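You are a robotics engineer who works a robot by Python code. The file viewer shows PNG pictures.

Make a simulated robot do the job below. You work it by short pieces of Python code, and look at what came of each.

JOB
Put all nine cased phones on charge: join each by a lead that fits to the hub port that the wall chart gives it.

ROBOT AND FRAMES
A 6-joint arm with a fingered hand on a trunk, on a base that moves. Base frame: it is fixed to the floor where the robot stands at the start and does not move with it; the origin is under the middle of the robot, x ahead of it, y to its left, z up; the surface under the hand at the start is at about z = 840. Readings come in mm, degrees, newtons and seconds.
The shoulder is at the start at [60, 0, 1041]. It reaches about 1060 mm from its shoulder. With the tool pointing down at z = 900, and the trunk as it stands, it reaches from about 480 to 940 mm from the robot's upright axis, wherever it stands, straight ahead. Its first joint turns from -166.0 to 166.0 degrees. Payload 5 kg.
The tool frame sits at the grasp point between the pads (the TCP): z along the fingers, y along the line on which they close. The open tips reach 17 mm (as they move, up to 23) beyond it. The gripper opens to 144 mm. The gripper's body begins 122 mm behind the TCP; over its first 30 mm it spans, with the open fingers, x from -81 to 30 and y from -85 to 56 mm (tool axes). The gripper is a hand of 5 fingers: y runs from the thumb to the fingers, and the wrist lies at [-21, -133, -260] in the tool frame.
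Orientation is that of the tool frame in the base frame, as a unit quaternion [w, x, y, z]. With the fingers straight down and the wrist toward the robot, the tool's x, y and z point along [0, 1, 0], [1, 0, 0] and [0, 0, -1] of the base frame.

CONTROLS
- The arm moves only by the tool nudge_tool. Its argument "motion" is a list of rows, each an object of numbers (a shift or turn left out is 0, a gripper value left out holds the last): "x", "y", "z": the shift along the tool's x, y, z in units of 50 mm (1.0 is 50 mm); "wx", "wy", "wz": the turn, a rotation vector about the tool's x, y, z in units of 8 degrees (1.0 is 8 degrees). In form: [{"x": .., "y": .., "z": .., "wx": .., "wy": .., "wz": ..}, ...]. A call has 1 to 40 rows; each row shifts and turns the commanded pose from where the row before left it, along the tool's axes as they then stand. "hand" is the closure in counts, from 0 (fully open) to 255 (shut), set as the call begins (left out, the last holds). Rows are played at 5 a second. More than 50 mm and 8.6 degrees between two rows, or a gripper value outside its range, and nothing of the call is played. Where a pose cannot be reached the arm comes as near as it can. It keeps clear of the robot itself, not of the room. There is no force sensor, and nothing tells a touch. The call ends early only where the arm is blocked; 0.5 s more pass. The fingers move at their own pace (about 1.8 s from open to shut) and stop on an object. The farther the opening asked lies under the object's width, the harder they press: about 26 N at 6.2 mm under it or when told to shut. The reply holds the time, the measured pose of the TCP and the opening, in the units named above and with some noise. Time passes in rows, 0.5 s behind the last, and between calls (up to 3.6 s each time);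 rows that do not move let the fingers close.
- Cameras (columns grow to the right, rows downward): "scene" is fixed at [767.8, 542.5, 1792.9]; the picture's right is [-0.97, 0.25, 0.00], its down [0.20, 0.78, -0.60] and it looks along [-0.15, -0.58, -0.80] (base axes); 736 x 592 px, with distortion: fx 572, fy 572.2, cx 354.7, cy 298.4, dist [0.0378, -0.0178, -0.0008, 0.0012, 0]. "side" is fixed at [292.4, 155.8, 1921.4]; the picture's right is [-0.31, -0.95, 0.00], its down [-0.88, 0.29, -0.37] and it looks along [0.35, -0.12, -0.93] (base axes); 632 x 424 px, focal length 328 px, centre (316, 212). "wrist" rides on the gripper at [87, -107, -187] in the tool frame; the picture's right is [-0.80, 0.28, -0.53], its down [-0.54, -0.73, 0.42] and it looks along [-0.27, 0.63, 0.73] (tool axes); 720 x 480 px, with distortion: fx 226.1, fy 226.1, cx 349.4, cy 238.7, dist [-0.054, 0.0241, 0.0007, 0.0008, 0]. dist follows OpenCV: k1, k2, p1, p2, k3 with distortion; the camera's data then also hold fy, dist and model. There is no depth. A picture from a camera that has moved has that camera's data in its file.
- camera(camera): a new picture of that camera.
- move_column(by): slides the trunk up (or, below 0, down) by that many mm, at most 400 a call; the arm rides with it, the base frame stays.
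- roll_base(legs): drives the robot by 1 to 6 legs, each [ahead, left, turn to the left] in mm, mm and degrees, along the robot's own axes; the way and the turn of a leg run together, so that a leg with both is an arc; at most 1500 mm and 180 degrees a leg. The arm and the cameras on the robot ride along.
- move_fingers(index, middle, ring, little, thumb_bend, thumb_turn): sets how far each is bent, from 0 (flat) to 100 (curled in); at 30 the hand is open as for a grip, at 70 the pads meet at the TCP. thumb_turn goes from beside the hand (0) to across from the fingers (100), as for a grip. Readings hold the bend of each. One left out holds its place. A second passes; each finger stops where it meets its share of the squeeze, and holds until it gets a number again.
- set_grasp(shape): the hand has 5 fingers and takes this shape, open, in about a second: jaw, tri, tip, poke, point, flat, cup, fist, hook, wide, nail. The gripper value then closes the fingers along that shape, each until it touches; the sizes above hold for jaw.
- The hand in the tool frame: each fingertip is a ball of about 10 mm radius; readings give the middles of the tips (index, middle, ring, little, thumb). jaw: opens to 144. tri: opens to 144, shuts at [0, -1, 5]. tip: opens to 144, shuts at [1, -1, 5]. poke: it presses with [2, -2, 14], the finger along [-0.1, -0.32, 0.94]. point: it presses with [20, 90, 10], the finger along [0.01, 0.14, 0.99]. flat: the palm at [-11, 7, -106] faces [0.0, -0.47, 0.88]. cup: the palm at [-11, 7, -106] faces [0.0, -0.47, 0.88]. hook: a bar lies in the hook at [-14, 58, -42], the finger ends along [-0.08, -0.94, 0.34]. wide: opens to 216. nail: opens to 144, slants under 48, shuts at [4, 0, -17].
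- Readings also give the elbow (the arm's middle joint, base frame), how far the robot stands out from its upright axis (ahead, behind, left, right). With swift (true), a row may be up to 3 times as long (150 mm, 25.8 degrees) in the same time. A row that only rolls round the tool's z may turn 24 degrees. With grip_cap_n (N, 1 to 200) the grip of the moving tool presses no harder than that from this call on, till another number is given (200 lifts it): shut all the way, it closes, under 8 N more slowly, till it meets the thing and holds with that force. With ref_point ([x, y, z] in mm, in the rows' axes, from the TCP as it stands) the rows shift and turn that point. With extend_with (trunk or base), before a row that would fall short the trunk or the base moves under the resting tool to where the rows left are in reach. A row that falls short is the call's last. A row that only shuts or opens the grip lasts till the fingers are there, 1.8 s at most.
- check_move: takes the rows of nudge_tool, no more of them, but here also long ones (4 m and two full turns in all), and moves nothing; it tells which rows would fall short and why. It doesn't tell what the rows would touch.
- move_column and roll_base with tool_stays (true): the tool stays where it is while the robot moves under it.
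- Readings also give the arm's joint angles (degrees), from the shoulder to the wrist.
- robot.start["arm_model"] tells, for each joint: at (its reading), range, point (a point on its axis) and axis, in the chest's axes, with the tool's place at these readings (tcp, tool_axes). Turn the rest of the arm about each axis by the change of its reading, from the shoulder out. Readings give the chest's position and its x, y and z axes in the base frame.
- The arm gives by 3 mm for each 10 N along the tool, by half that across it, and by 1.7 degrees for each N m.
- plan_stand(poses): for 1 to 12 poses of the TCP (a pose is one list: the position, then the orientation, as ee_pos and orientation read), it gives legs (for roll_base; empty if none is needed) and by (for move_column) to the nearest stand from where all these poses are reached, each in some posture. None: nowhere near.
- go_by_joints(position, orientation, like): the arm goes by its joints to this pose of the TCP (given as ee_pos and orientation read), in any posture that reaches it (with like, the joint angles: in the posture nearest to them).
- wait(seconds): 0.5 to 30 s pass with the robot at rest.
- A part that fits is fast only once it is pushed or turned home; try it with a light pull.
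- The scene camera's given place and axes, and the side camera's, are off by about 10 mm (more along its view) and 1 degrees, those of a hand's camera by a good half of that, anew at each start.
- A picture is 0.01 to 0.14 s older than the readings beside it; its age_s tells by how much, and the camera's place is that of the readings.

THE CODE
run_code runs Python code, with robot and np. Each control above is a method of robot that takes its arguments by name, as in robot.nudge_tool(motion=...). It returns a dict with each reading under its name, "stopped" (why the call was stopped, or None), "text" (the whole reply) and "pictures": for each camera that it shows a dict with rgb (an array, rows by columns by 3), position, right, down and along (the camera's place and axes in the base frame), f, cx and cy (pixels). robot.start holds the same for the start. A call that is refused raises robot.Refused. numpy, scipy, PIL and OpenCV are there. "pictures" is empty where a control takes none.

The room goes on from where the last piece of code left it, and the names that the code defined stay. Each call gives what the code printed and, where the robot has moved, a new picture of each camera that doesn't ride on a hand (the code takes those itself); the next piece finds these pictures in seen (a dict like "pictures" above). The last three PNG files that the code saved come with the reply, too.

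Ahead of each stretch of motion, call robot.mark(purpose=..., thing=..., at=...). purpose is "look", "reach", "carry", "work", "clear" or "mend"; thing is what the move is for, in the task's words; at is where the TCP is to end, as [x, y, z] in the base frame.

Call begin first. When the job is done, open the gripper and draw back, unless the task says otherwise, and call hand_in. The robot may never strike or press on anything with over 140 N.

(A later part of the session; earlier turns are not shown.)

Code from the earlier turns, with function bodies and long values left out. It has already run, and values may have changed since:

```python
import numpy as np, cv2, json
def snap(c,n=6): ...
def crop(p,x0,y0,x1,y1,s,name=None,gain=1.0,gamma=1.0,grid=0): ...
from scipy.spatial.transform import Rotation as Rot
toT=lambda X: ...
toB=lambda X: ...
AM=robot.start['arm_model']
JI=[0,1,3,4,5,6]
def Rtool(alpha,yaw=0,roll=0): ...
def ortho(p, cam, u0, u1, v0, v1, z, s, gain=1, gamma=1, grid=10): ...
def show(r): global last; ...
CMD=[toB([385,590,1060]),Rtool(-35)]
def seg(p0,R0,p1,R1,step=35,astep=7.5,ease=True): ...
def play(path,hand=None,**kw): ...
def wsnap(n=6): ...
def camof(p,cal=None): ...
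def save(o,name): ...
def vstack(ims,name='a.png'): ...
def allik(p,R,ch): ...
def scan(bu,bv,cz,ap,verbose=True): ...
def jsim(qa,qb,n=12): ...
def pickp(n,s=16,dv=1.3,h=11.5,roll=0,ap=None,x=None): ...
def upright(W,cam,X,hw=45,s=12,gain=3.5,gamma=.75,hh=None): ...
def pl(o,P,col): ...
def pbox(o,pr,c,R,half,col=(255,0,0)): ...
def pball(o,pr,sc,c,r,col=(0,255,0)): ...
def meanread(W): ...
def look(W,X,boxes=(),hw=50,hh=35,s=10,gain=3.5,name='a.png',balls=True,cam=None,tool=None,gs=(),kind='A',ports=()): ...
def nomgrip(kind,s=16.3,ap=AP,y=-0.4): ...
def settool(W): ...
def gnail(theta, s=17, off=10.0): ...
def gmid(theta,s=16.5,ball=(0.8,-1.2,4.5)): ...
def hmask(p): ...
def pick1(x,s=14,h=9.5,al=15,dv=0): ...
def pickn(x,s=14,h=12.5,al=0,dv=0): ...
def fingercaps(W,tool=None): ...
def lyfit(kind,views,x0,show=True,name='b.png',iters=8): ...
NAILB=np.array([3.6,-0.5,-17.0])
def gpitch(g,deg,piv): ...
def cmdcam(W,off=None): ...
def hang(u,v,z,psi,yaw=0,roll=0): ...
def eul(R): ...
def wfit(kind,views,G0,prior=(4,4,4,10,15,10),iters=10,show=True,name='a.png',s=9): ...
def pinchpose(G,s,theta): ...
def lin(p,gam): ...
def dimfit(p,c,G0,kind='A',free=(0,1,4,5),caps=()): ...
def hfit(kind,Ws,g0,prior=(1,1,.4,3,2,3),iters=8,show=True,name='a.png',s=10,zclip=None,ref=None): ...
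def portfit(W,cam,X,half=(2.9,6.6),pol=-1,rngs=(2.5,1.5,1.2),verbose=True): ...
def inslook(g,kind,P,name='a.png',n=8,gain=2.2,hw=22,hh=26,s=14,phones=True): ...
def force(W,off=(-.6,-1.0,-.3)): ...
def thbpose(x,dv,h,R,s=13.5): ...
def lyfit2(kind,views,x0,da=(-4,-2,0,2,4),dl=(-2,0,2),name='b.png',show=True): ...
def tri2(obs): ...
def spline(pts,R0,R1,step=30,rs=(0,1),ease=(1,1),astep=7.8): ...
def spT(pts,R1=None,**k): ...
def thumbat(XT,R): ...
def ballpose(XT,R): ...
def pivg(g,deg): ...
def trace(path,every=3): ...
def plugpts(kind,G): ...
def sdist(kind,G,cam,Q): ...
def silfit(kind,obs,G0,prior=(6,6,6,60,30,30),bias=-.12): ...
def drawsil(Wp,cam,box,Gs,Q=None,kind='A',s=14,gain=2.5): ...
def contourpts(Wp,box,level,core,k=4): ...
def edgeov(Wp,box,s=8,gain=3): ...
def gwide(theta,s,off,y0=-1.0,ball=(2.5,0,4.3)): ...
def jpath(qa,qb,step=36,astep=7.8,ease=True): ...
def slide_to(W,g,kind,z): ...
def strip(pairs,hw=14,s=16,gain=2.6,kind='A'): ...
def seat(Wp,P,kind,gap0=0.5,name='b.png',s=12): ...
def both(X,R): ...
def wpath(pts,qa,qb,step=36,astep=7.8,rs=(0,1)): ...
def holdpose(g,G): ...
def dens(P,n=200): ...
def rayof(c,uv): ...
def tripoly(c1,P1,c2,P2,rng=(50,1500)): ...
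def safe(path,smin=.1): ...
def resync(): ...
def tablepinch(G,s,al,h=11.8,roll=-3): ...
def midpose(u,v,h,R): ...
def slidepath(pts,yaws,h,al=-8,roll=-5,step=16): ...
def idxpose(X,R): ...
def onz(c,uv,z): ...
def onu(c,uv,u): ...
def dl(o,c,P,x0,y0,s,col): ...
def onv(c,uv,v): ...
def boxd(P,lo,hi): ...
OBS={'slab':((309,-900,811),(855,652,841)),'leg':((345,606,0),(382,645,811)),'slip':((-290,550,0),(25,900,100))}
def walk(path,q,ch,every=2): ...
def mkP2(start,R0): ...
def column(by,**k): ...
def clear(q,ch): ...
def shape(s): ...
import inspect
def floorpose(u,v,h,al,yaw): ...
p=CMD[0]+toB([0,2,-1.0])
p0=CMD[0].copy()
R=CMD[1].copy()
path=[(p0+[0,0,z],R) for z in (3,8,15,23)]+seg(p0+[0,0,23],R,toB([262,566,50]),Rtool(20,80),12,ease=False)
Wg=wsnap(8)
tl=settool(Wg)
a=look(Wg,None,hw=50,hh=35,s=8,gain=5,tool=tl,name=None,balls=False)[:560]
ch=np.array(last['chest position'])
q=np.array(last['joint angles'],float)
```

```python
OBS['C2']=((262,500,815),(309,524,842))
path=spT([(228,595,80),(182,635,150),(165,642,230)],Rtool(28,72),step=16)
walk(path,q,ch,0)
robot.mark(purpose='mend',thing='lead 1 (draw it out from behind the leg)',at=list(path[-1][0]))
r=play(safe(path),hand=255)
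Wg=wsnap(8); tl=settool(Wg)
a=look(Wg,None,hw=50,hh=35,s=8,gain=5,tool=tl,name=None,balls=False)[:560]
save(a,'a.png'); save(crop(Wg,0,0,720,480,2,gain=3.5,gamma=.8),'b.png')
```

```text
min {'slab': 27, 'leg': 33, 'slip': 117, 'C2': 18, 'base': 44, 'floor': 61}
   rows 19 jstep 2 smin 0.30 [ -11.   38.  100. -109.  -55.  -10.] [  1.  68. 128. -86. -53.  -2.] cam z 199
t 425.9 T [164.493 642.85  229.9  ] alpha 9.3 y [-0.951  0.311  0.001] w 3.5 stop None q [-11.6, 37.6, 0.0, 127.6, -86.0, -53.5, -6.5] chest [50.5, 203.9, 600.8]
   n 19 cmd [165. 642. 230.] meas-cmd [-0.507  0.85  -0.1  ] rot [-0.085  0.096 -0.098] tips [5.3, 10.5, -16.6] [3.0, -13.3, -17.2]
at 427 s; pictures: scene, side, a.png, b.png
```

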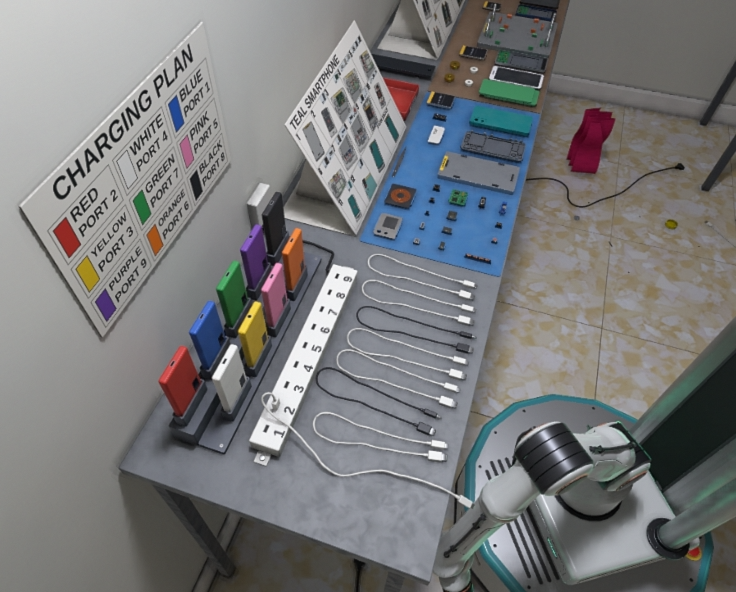

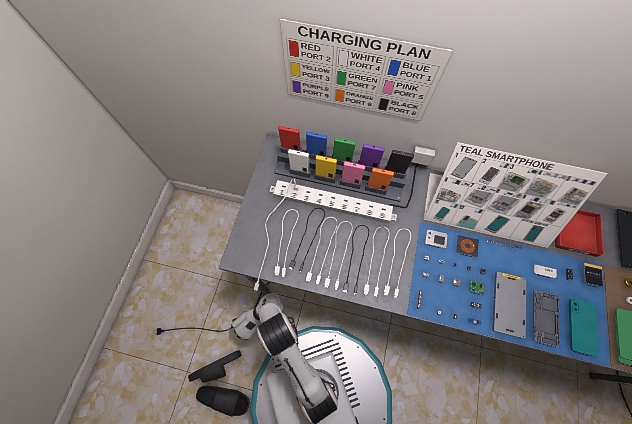

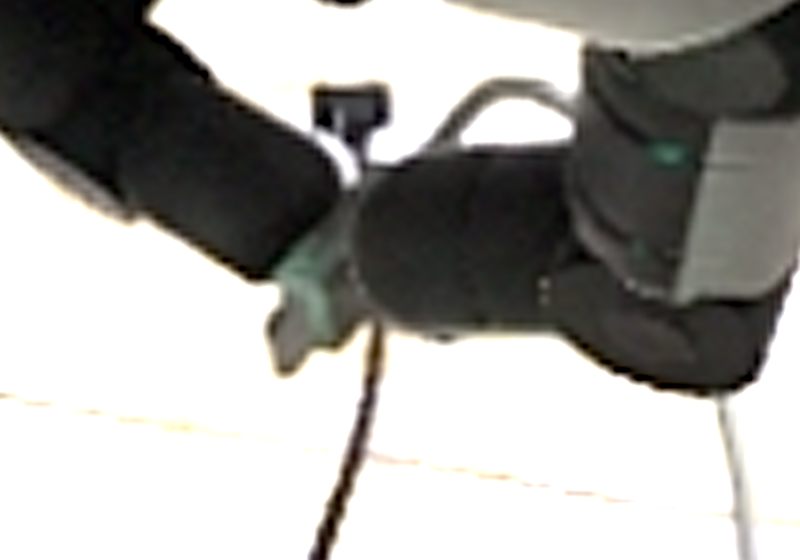

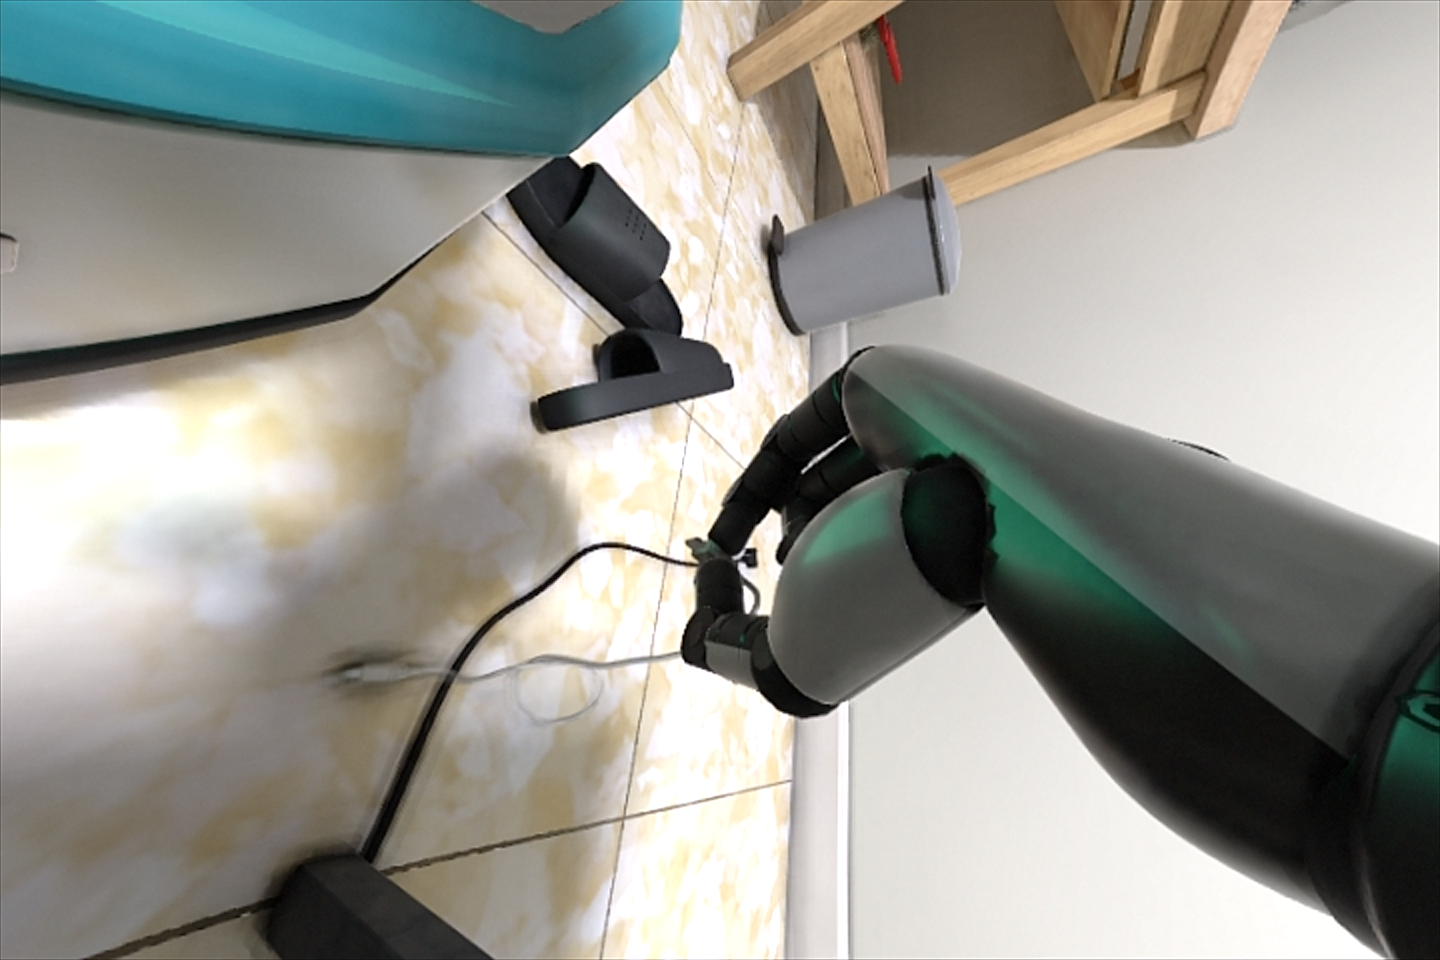

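```python
ch=np.array(last['chest position']); q=np.array(last['joint angles'],float)
path=spT([(150,660,280),(135,675,340)],Rtool(22,55),step=25)
q1=walk(path,q,ch,0); print(q1[JI])
mn={}
for dz in range(0,501,25):
    o=clear(q1,ch+[0,0,dz])
    for k in o: mn[k]=min(mn.get(k,1e9),o[k])
print(mn)
```

```text
min {'slab': 81, 'leg': 69, 'slip': 175, 'C2': 63, 'base': 61, 'floor': 248}
[-21.484  16.813 134.04  -88.457 -44.052  23.175]
{'slab': np.float64(47.38970006457197), 'leg': np.float64(95.40694921574902), 'slip': np.float64(250.00756448827133), 'C2': np.float64(1.3209499177175275), 'base': np.float64(156.36278174048405), 'floor': np.float64(347.3063633441724)}
at 427 s; pictures: none, as the robot has not moved
```

```python
for tgt,Rr in [((112,690,345),Rtool(18,55)),((110,700,345),Rtool(10,50))]:
    path=spT([(142,665,280),tgt],Rr,step=25)
    q1=walk(path,q,ch,0); mn={}
    for dz in range(0,501,25):
        o=clear(q1,ch+[0,0,dz])
        for k in o: mn[k]=min(mn.get(k,1e9),o[k])
    print(q1[JI],{k:int(v) for k,v in mn.items()})
path=spT([(142,665,280),(112,690,345)],Rtool(18,55),step=25)
robot.mark(purpose='mend',thing='lead 1 (lift it back to the table)',at=list(path[-1][0]+[0,0,500]))
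r=play(safe(path),hand=255)
column(250)
Wg=wsnap(4); tl=settool(Wg)
save(crop(Wg,0,0,720,480,2,gain=2.5,gamma=.8),'b.png')
```

```text
min {'slab': 81, 'leg': 67, 'slip': 173, 'C2': 63, 'base': 60, 'floor': 246}
[-25.532  17.229 131.055 -93.957 -43.472  34.216] {'slab': 60, 'leg': 97, 'slip': 245, 'C2': 23, 'base': 173, 'floor': 353}
  min {'slab': 80, 'leg': 65, 'slip': 173, 'C2': 62, 'base': 60, 'floor': 245}
[ -26.626   20.005  125.352 -102.238  -44.919   52.704] {'slab': 50, 'leg': 82, 'slip': 245, 'C2': 35, 'base': 189, 'floor': 354}
   rows 7 jstep 8 smin 0.26 [-26.  17. 128. -94. -53.  -4.] [-13.  36. 131. -86. -43.  34.] cam z 367
t 429.3 T [110.143 689.516 346.5  ] alpha 10.4 y [-0.822  0.569  0.003] w 3.4 stop None q [-25.6, 17.1, 0.0, 130.9, -93.9, -43.8, 34.2] chest [50.4, 204.1, 600.8]
   n 7 cmd [112. 690. 345.] meas-cmd [-1.857 -0.484  1.5  ] rot [0.171 0.082 0.33 ] tips [5.3, 10.5, -16.6] [3.0, -13.3, -17.2]
t 432.9 T [112.622 690.286 594.2  ] alpha 10.4 y [-0.821  0.57   0.003] w 3.4 stop None q [-25.5, 17.4, 0.0, 130.8, -93.7, -43.9, 33.9] chest [49.1, 202.8, 851.1]
   meas-cmd [ 0.622  0.286 -0.8  ] chest dz 250.30000000000007
at 433 s; pictures: scene, side, b.png
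```

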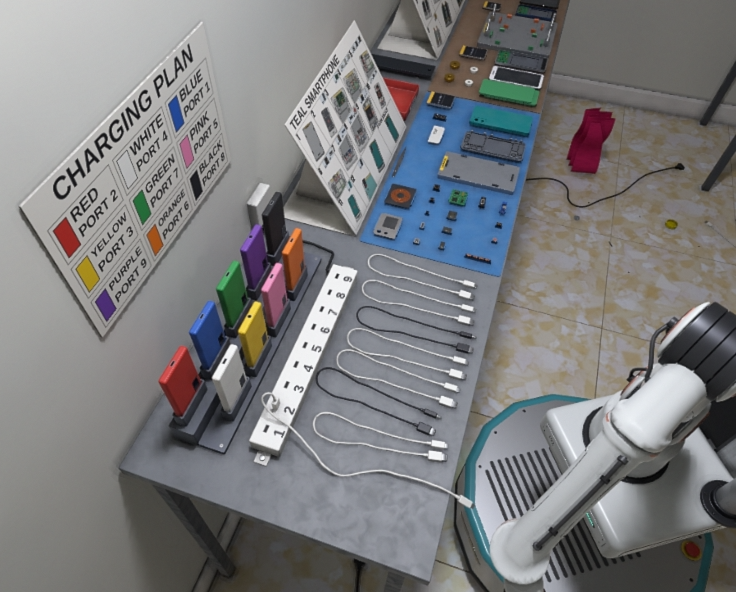

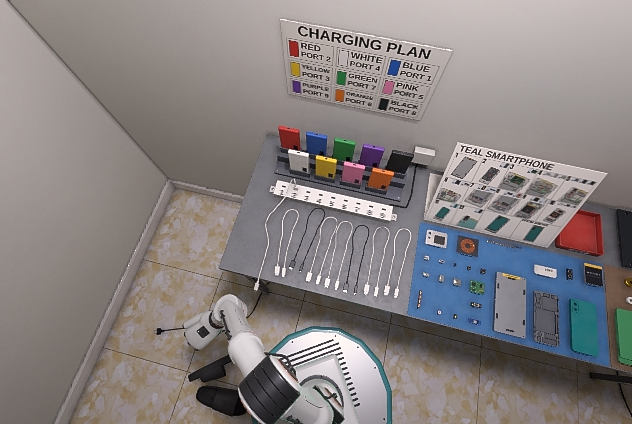

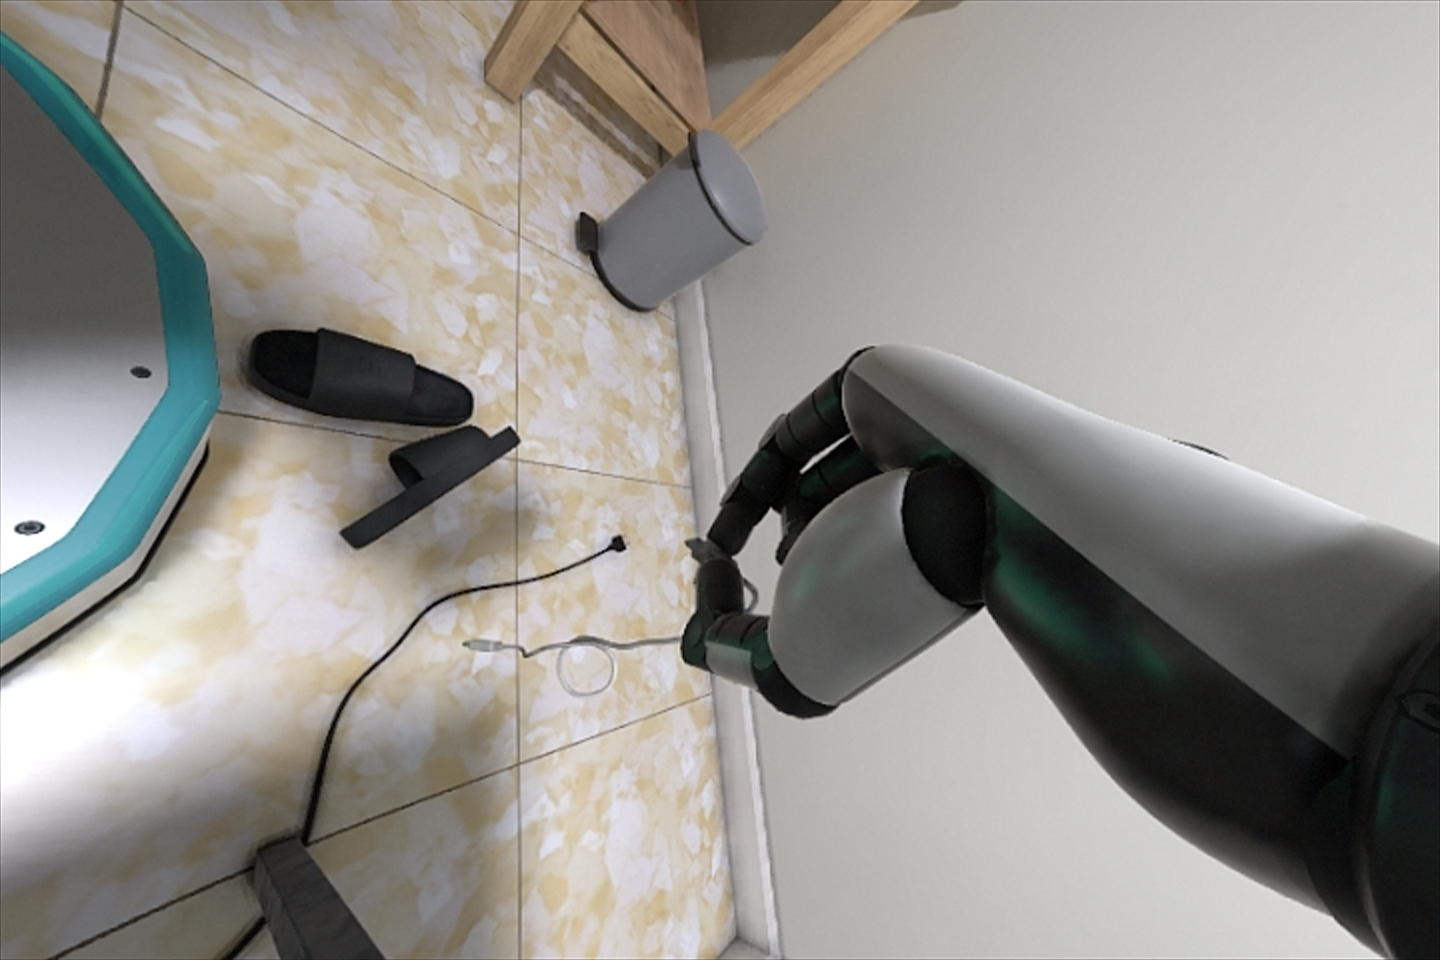

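```python
column(250)
ims=[]
for i in range(3):
    Wk=wsnap(1); ims.append(crop(Wk,215,295,385,365,9,gain=2.2,gamma=.9))
vstack(ims)
Sk=snap('scene',1); Dk=snap('side',2)
save(crop(Dk,150,270,270,400,8),'b.png')
```

```text
t 436.9 T [111.556 691.383 845.2  ] alpha 10.5 y [-0.822  0.57  -0.002] w 3.4 stop None q [-25.8, 17.3, 0.0, 130.6, -94.8, -43.5, 35.1] chest [49.8, 203.4, 1100.2]
   meas-cmd [-0.444  1.383  0.2  ] chest dz 249.10000000000002
at 437 s; pictures: scene, side, a.png, b.png
```

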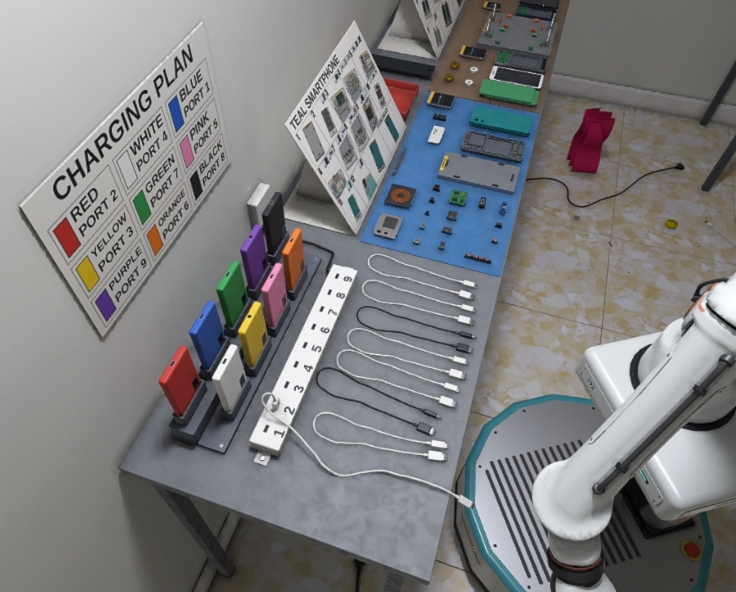

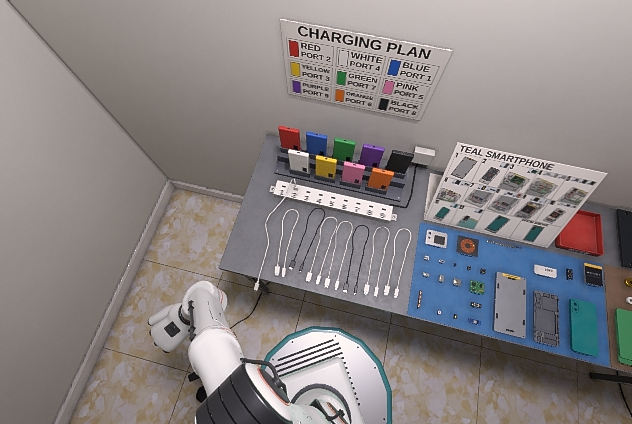

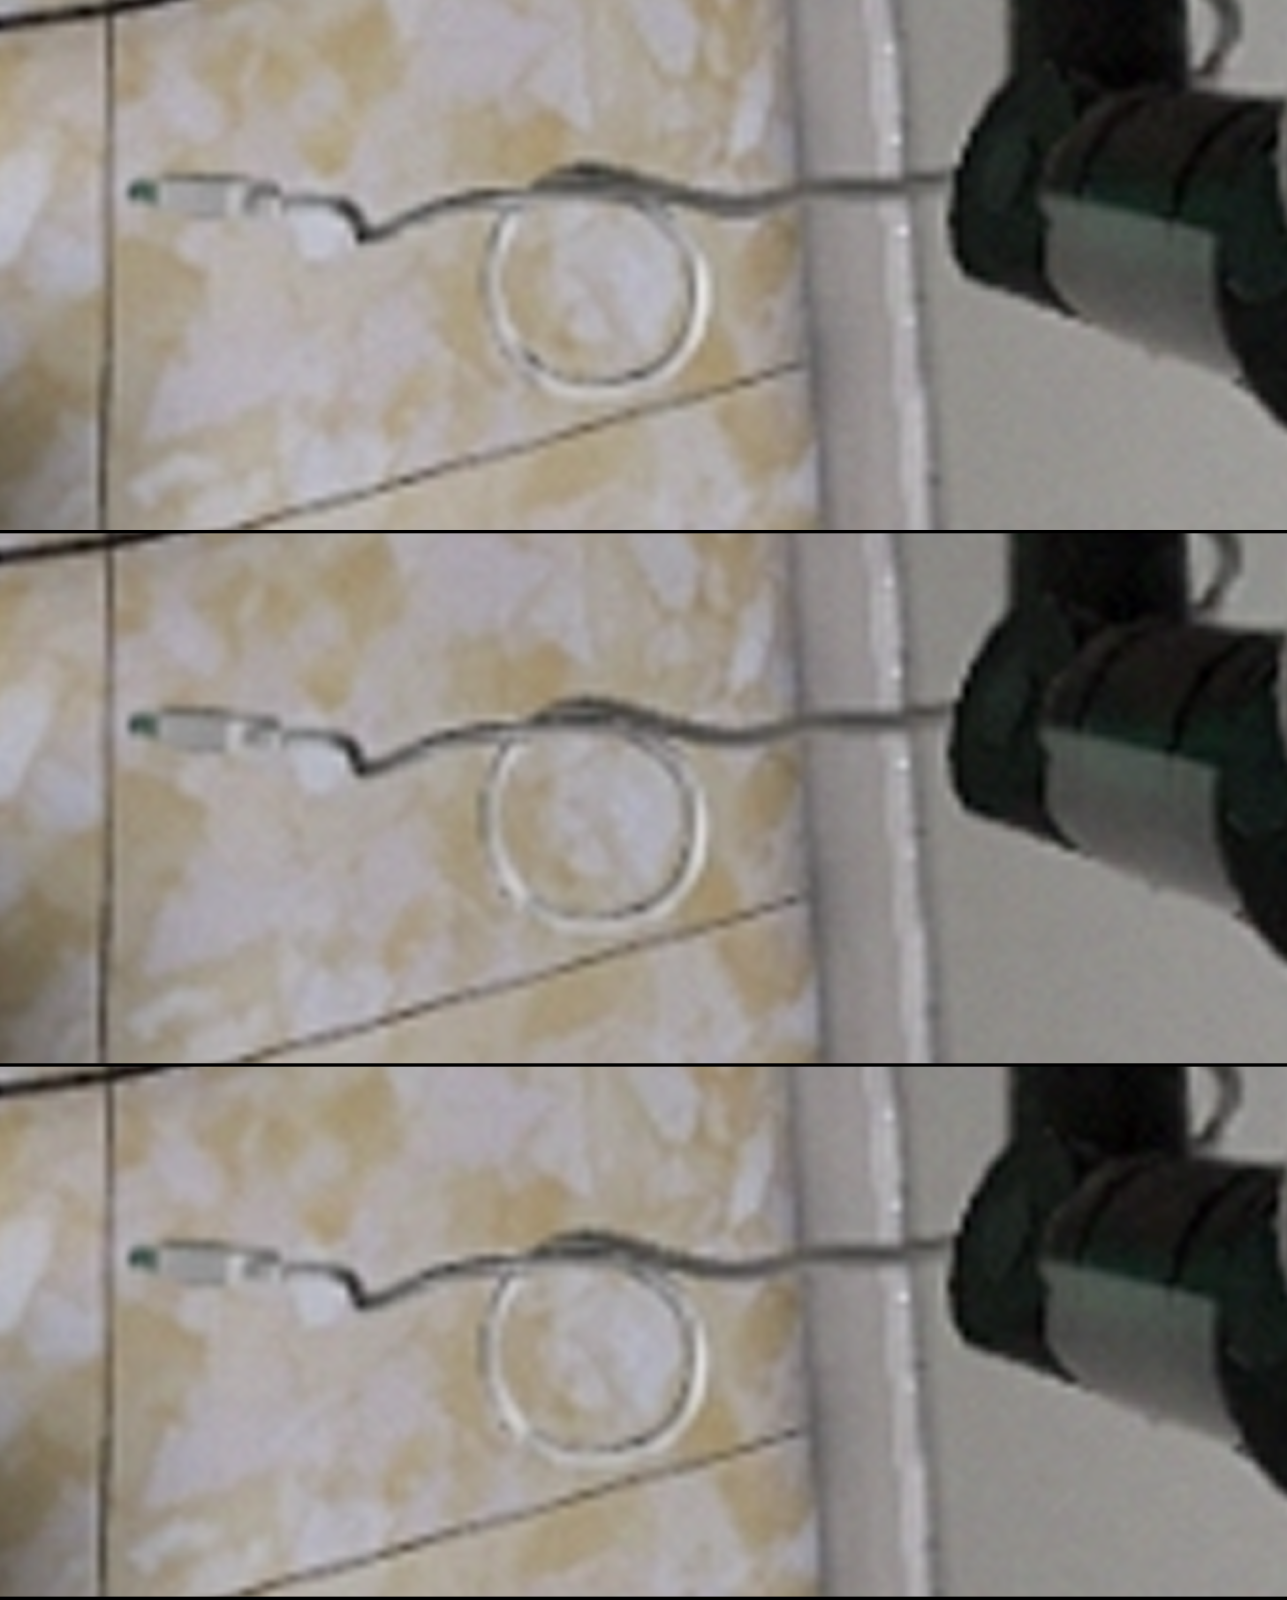

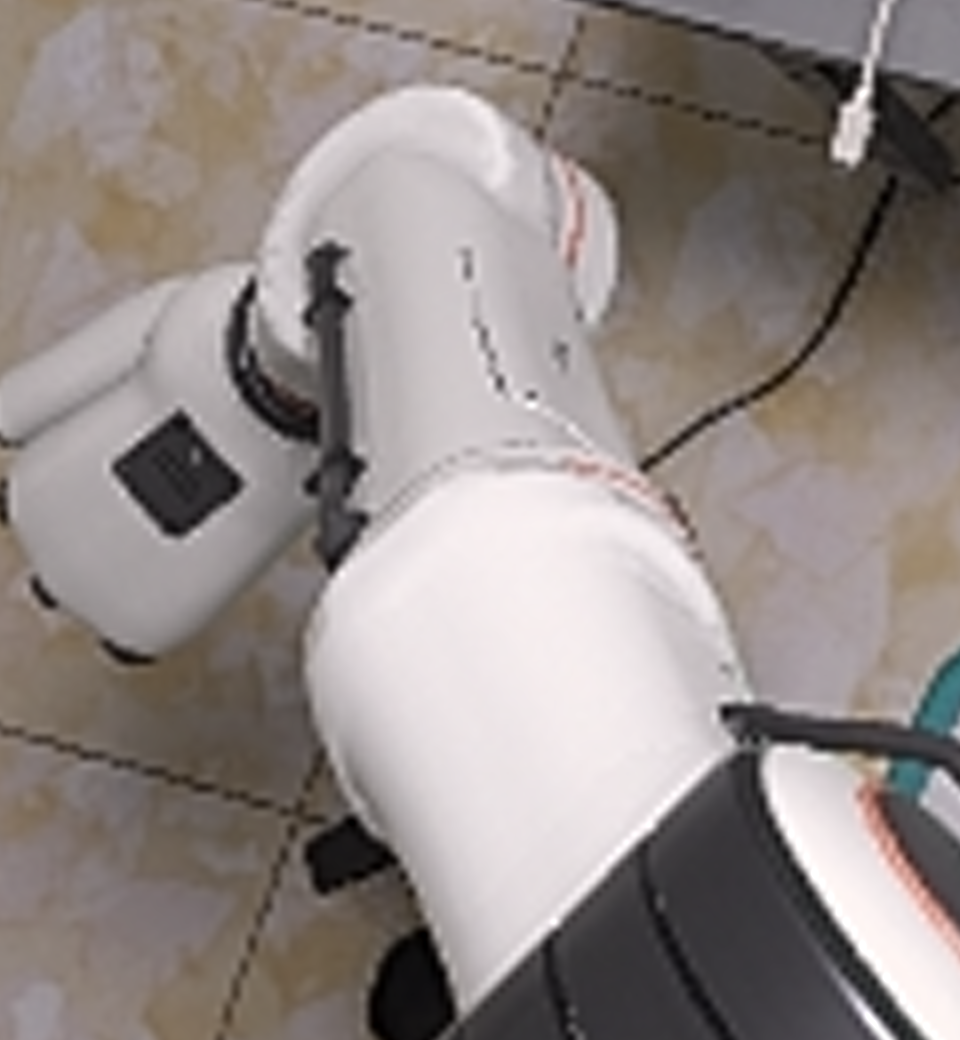

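```python
Wk=wsnap(4); tl=settool(Wk); c=Wk['camr']; print('cam',toT(c.pos),'tool',toT(tl[0]))
for z in (640,600,560,540,520,500): print(z,onz(c,(229.5,316),z).round(),onz(c,(281,316),z+110).round(),onz(c,(319,315),z+220).round())
print('ball mid',toT(tl[0]+tl[1]@NAILB))
gC1=hfit([Wk],'C',(np.array([5.,-1,-13]),Rot.from_euler('x',90,degrees=True).as_matrix()@np.diag([-1,-1,1])),prior=(4,2,4,25,25,25)) if False else None
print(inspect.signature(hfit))
for X,R in [((200,640,1000),Rtool(10,20)),((290,600,1100),Rtool(10,0)),((420,600,1020),Rtool(5,-20)),((540,610,850),Rtool(0,-40)),((540,610,850),Rtool(0,-70))]: print(X,both(X,R))
```

```text
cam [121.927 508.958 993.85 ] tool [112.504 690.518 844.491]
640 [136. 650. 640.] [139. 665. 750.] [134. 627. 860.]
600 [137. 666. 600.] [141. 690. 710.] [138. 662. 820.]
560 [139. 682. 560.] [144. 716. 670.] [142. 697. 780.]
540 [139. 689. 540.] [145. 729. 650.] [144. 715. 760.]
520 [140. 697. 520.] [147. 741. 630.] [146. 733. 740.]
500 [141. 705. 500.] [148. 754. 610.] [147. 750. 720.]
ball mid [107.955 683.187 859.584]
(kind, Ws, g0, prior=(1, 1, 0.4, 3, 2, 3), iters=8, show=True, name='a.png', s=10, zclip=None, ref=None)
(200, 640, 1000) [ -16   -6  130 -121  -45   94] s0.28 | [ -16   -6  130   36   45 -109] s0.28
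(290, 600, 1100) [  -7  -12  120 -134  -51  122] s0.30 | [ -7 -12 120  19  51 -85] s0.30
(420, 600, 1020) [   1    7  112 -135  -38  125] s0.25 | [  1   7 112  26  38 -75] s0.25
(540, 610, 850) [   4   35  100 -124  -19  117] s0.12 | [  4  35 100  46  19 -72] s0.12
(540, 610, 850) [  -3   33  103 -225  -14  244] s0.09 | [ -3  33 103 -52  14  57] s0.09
at 437 s; pictures: none, as the robot has not moved
```

```python
path=spT([(160,668,960),(225,630,1065),(275,615,1095)],Rtool(8,0),step=24)
robot.mark(purpose='mend',thing='lead 1 (lay it back on the table)',at=list(toB([540,612,840])))
r=play(safe(path)+[path[-1]]*2,hand=255)
Wk=wsnap(2); tl=settool(Wk); Sk=snap('scene',2)
save(crop(Wk,100,120,460,420,4,gain=2.2,gamma=.9),'a.png'); save(crop(Sk,340,400,600,592,5),'b.png')
```

```text
rows 17 jstep 8 smin 0.26 [ -25.  -12.  120. -134.  -51.   37.] [ -9.  16. 132. -95. -43. 124.] cam z 1006
t 441.7 T [ 274.647  615.596 1094.8  ] alpha 7.8 y [-0.003  1.     0.003] w 3.5 stop None q [-9.1, -10.3, 0.0, 119.8, -133.5, -51.3, 123.8] chest [49.6, 202.9, 1100.2]
   n 19 cmd [ 275.  615. 1095.] meas-cmd [-0.353  0.596 -0.2  ] rot [0.151 0.154 0.172] tips [5.3, 10.5, -16.6] [3.2, -14.1, -17.5]
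at 442 s; pictures: scene, side, a.png, b.png
```

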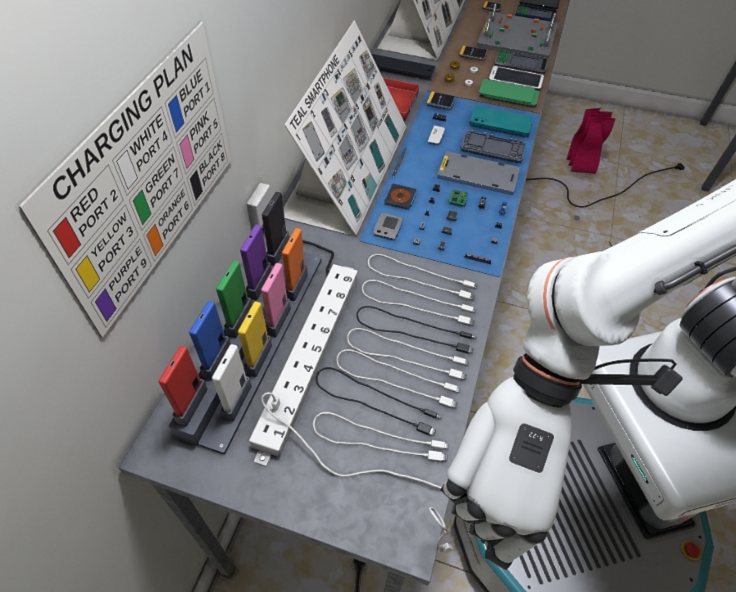

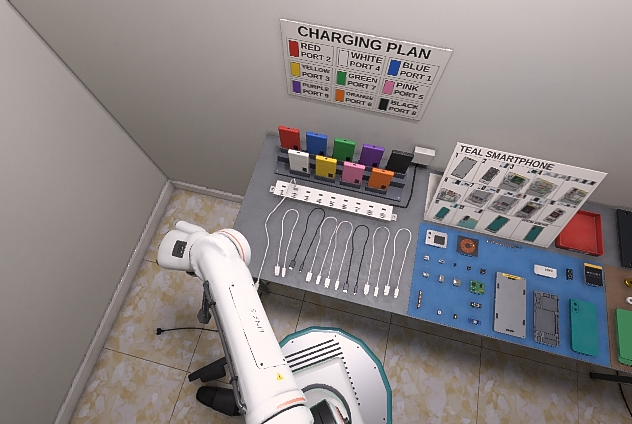

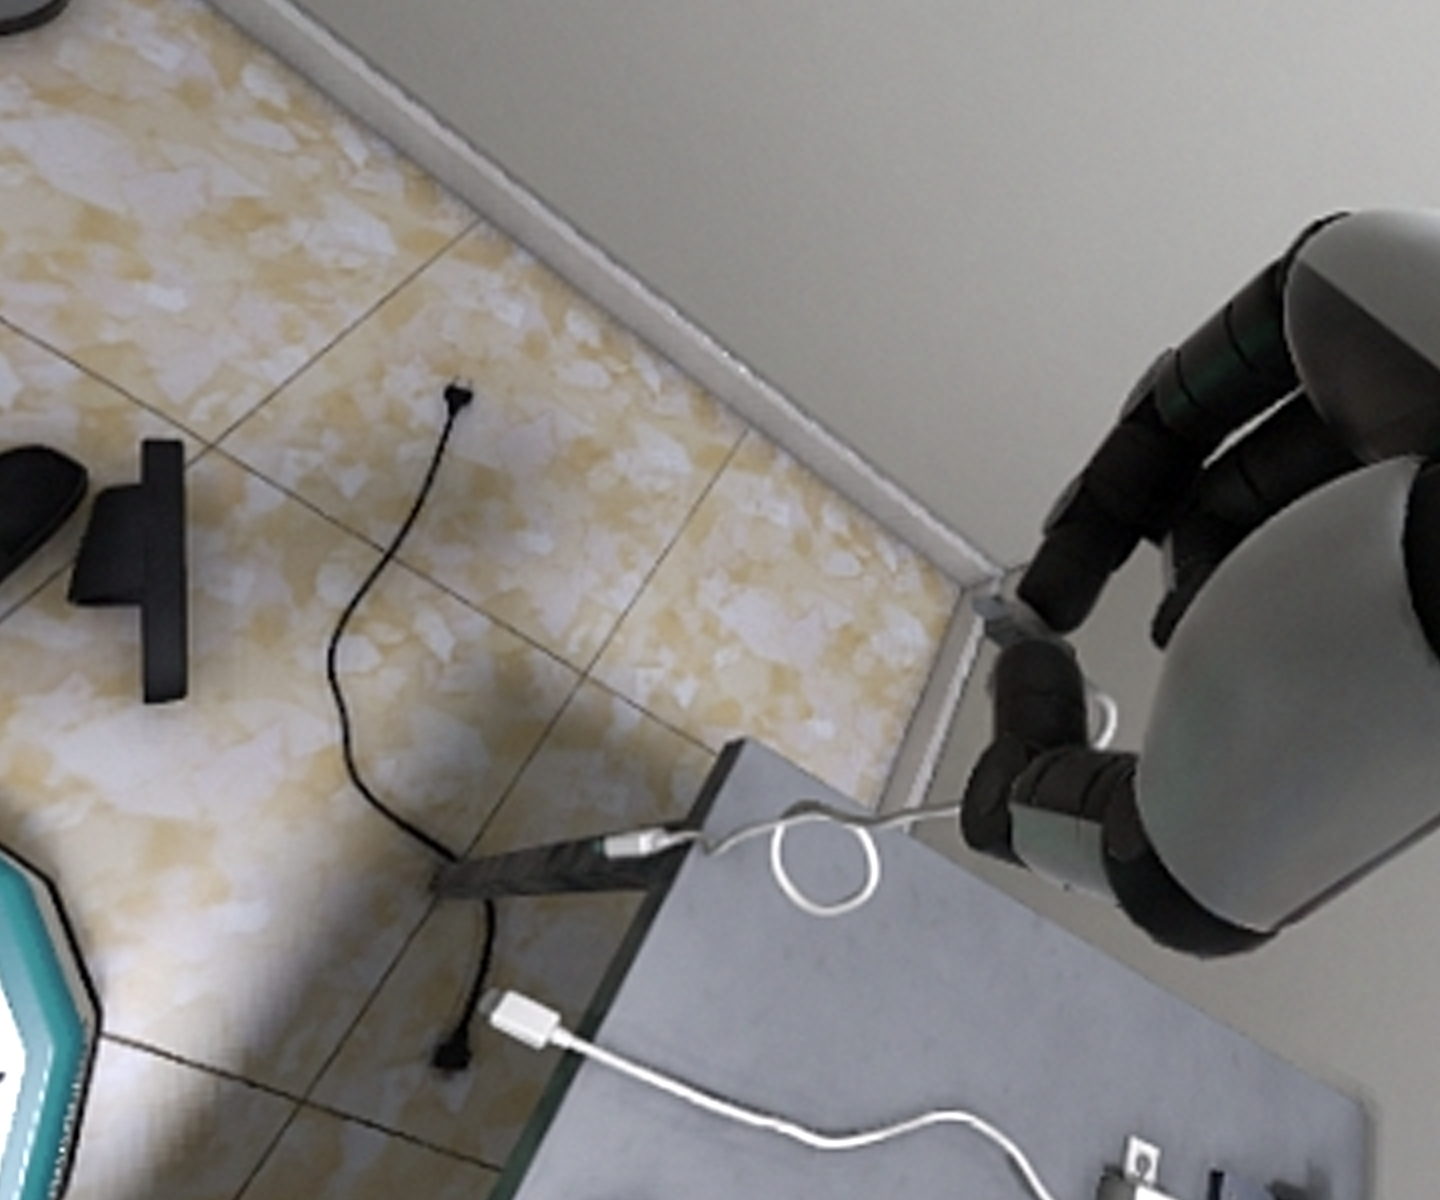

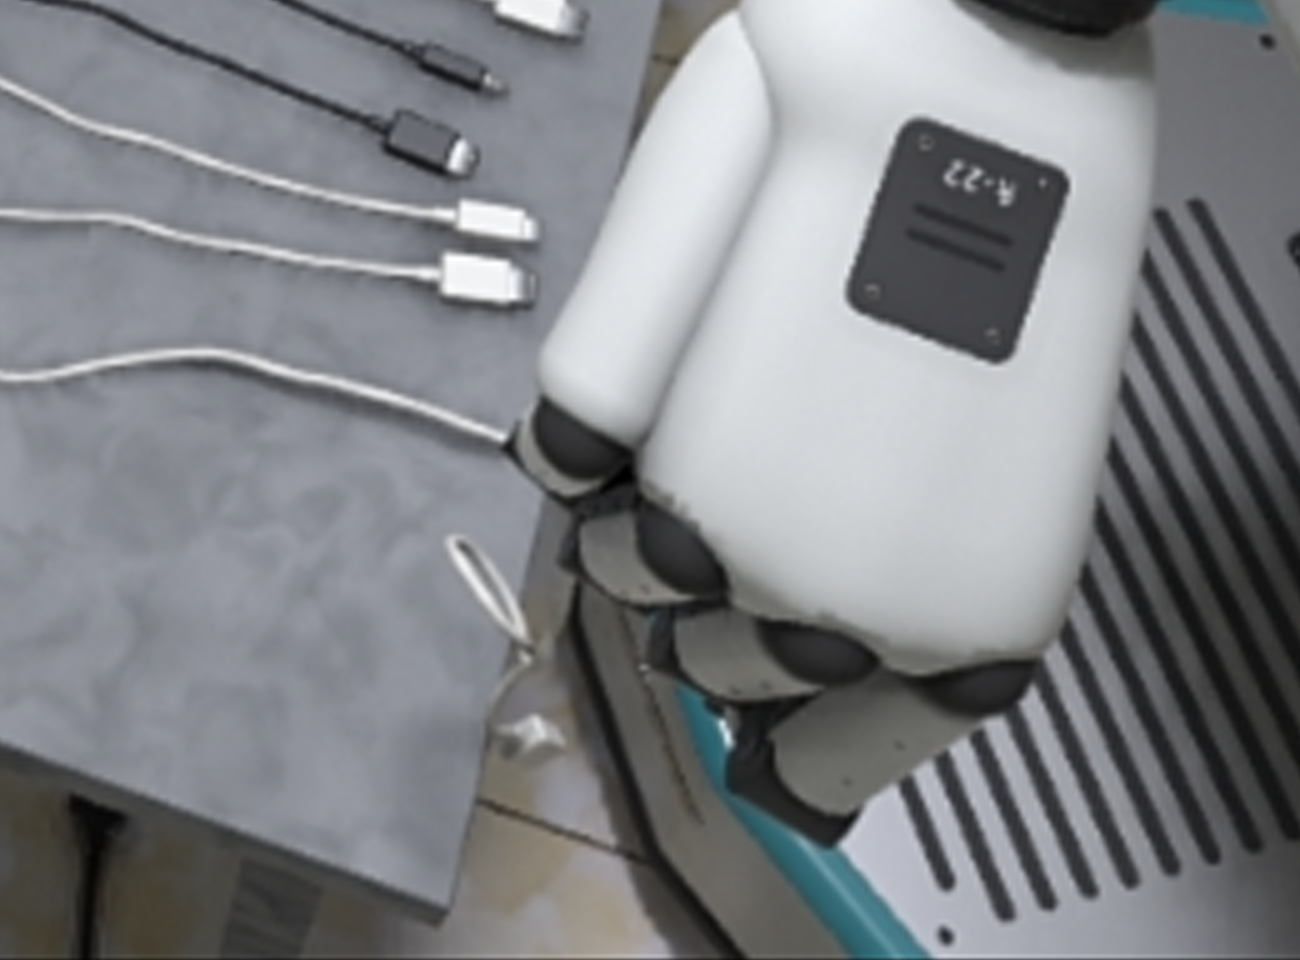

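```python
cS=camof(Sk); cw=Wk['camr']
print('kink',tri2([(cw,(277.5,332)),(cS,(438,543.5))]))
print('plug',tri2([(cw,(258.3,330.3)),(cS,(445.5,547.5))]))
print('loop',tri2([(cw,(306,347.5)),(cS,(431,507.5))]))
```

```text
kink (array([311.277, 596.343, 852.379]), [array([-0.6, -1.4]), array([-1. , -1.6])])
plug (array([293.281, 589.538, 812.848]), [array([0.2, 0.5]), array([0.4, 0.6])])
loop (array([335.434, 576.126, 934.225]), [array([0. , 0.1]), array([0. , 0.1])])
at 442 s; pictures: none, as the robot has not moved
```

```python
path=spT([(345,613,1088),(420,610,1045),(470,607,975),(487,605,925)],Rtool(4,-8),step=20)
r=play(safe(path)+[path[-1]],hand=255)
Wk=wsnap(3); tl=settool(Wk); Sk=snap('scene',2)
save(crop(Wk,60,60,420,360,4,gain=2.2,gamma=.9),'a.png'); save(crop(Sk,300,400,520,592,5),'b.png')
```

```text
rows 20 jstep 3 smin 0.28 [  -8.   -9.  100. -134.  -54.   99.] [   7.   27.  119. -120.  -45.  124.] cam z 1105
t 447.6 T [486.744 604.722 923.9  ] alpha 3.9 y [ 0.137  0.991 -0.002] w 3.4 stop None q [6.4, 26.5, 0.0, 100.0, -120.1, -44.6, 99.6] chest [49.3, 202.4, 1099.5]
   n 21 cmd [487. 605. 925.] meas-cmd [-0.256 -0.278 -1.1  ] rot [-0.113  0.06   0.134] tips [5.3, 10.5, -16.6] [3.3, -13.4, -17.9]
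at 448 s; pictures: scene, side, a.png, b.png
```

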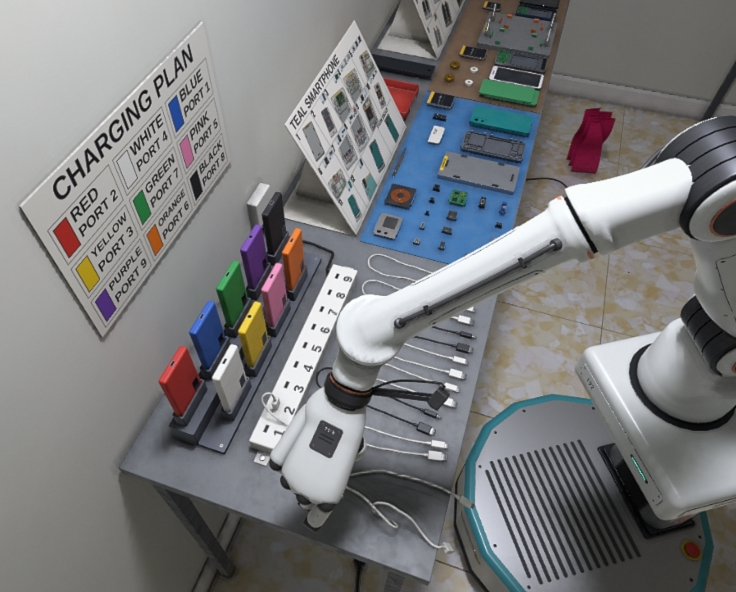

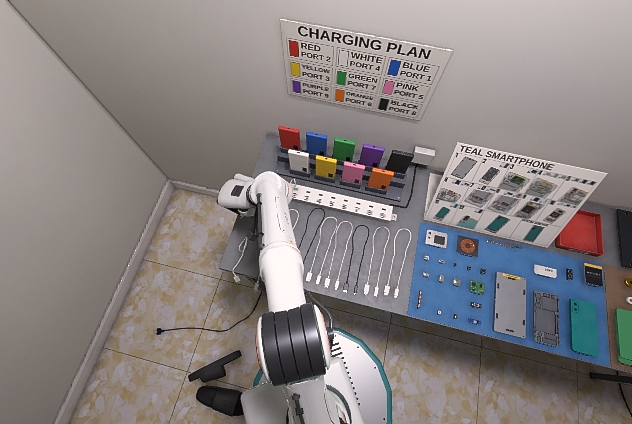

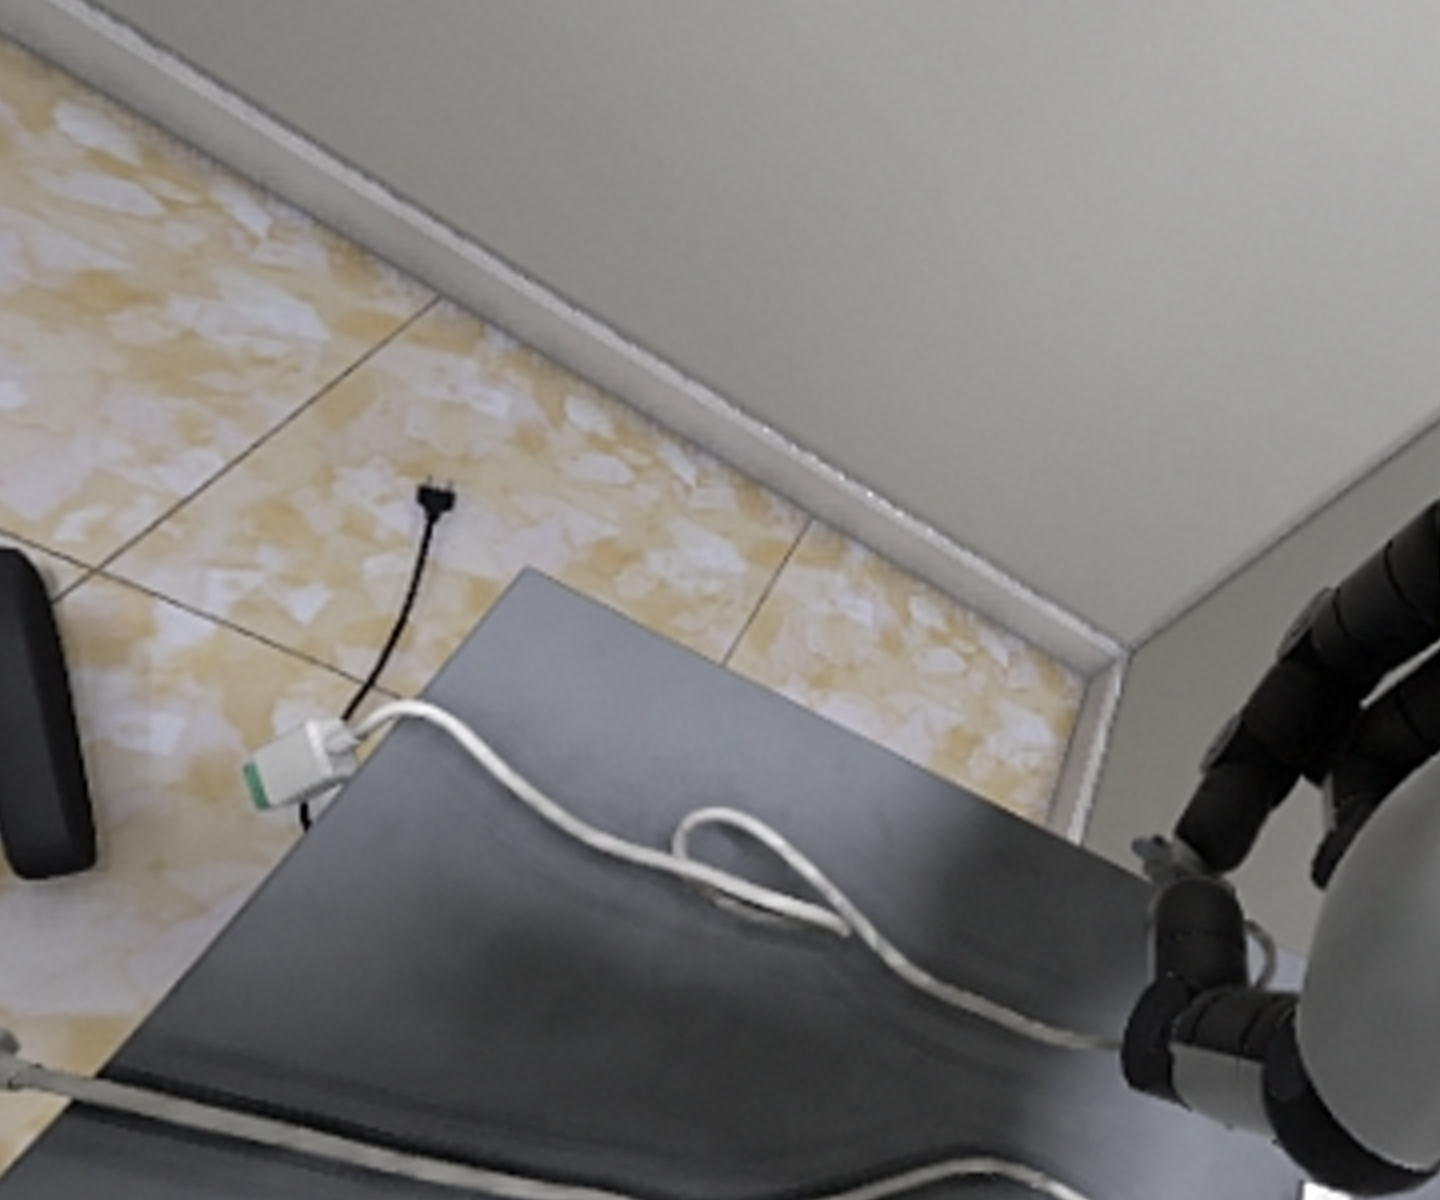

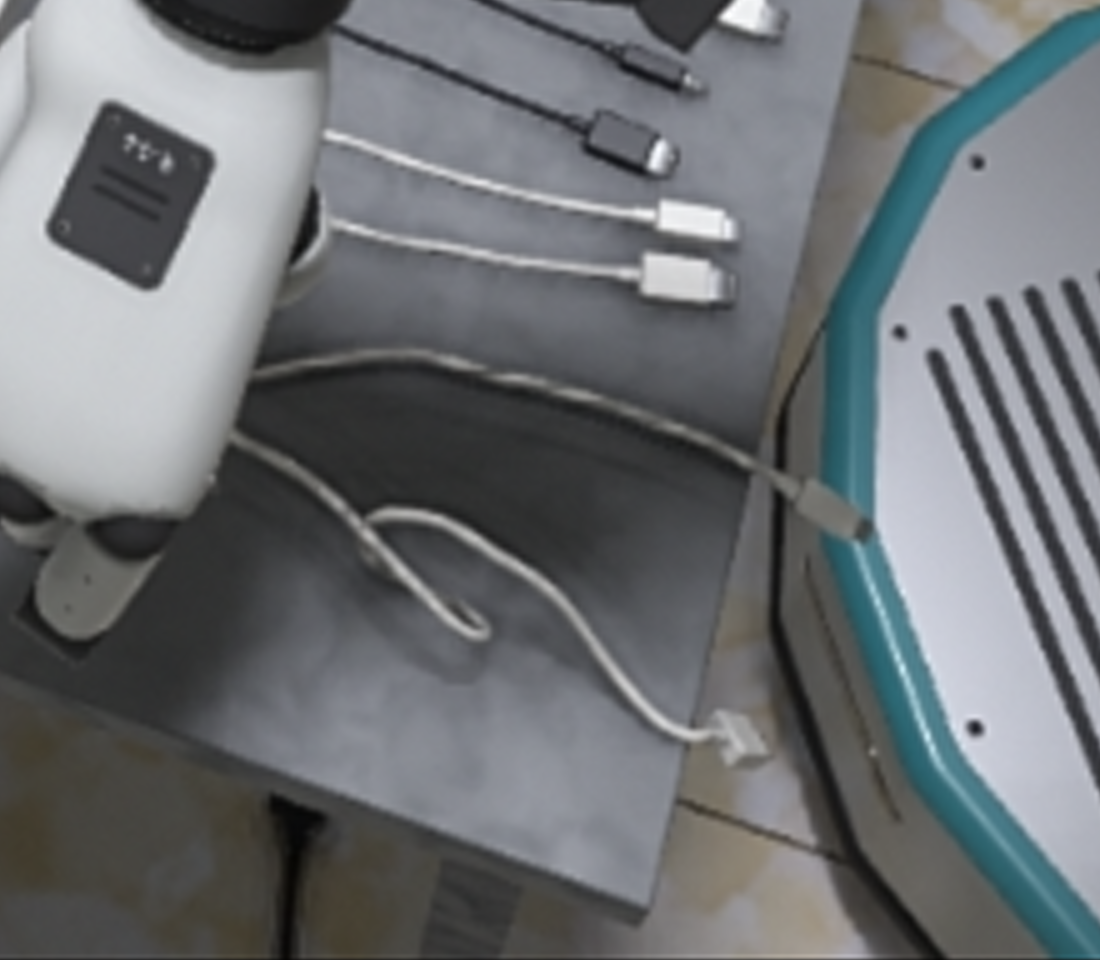

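```python
path=spT([(505,602,890),(518,598,850)],Rtool(2,-8),step=14)
r=play(safe(path)+[path[-1]],hand=255)
Wk=wsnap(3); tl=settool(Wk); Sk=snap('scene',3); Dk=snap('side',3)
save(crop(Wk,60,60,420,360,4,gain=2.6,gamma=.9),'a.png'); save(crop(Sk,300,400,520,592,5),'b.png')
```

```text
rows 8 jstep 2 smin 0.27 [   7.   28.   94. -120.  -45.   92.] [   9.   38.   99. -115.  -44.   99.] cam z 1034
t 449.6 T [517.84  596.964 850.3  ] alpha 2.2 y [ 0.139  0.99  -0.001] w 3.7 stop None q [8.9, 37.5, 0.0, 94.5, -114.8, -44.0, 91.7] chest [49.6, 202.3, 1099.5]
   n 9 cmd [518. 598. 850.] meas-cmd [-0.16  -1.036  0.3  ] rot [-0.061 -0.206  0.031] tips [5.3, 10.5, -16.6] [4.1, -13.4, -18.4]
at 450 s; pictures: scene, side, a.png, b.png
```

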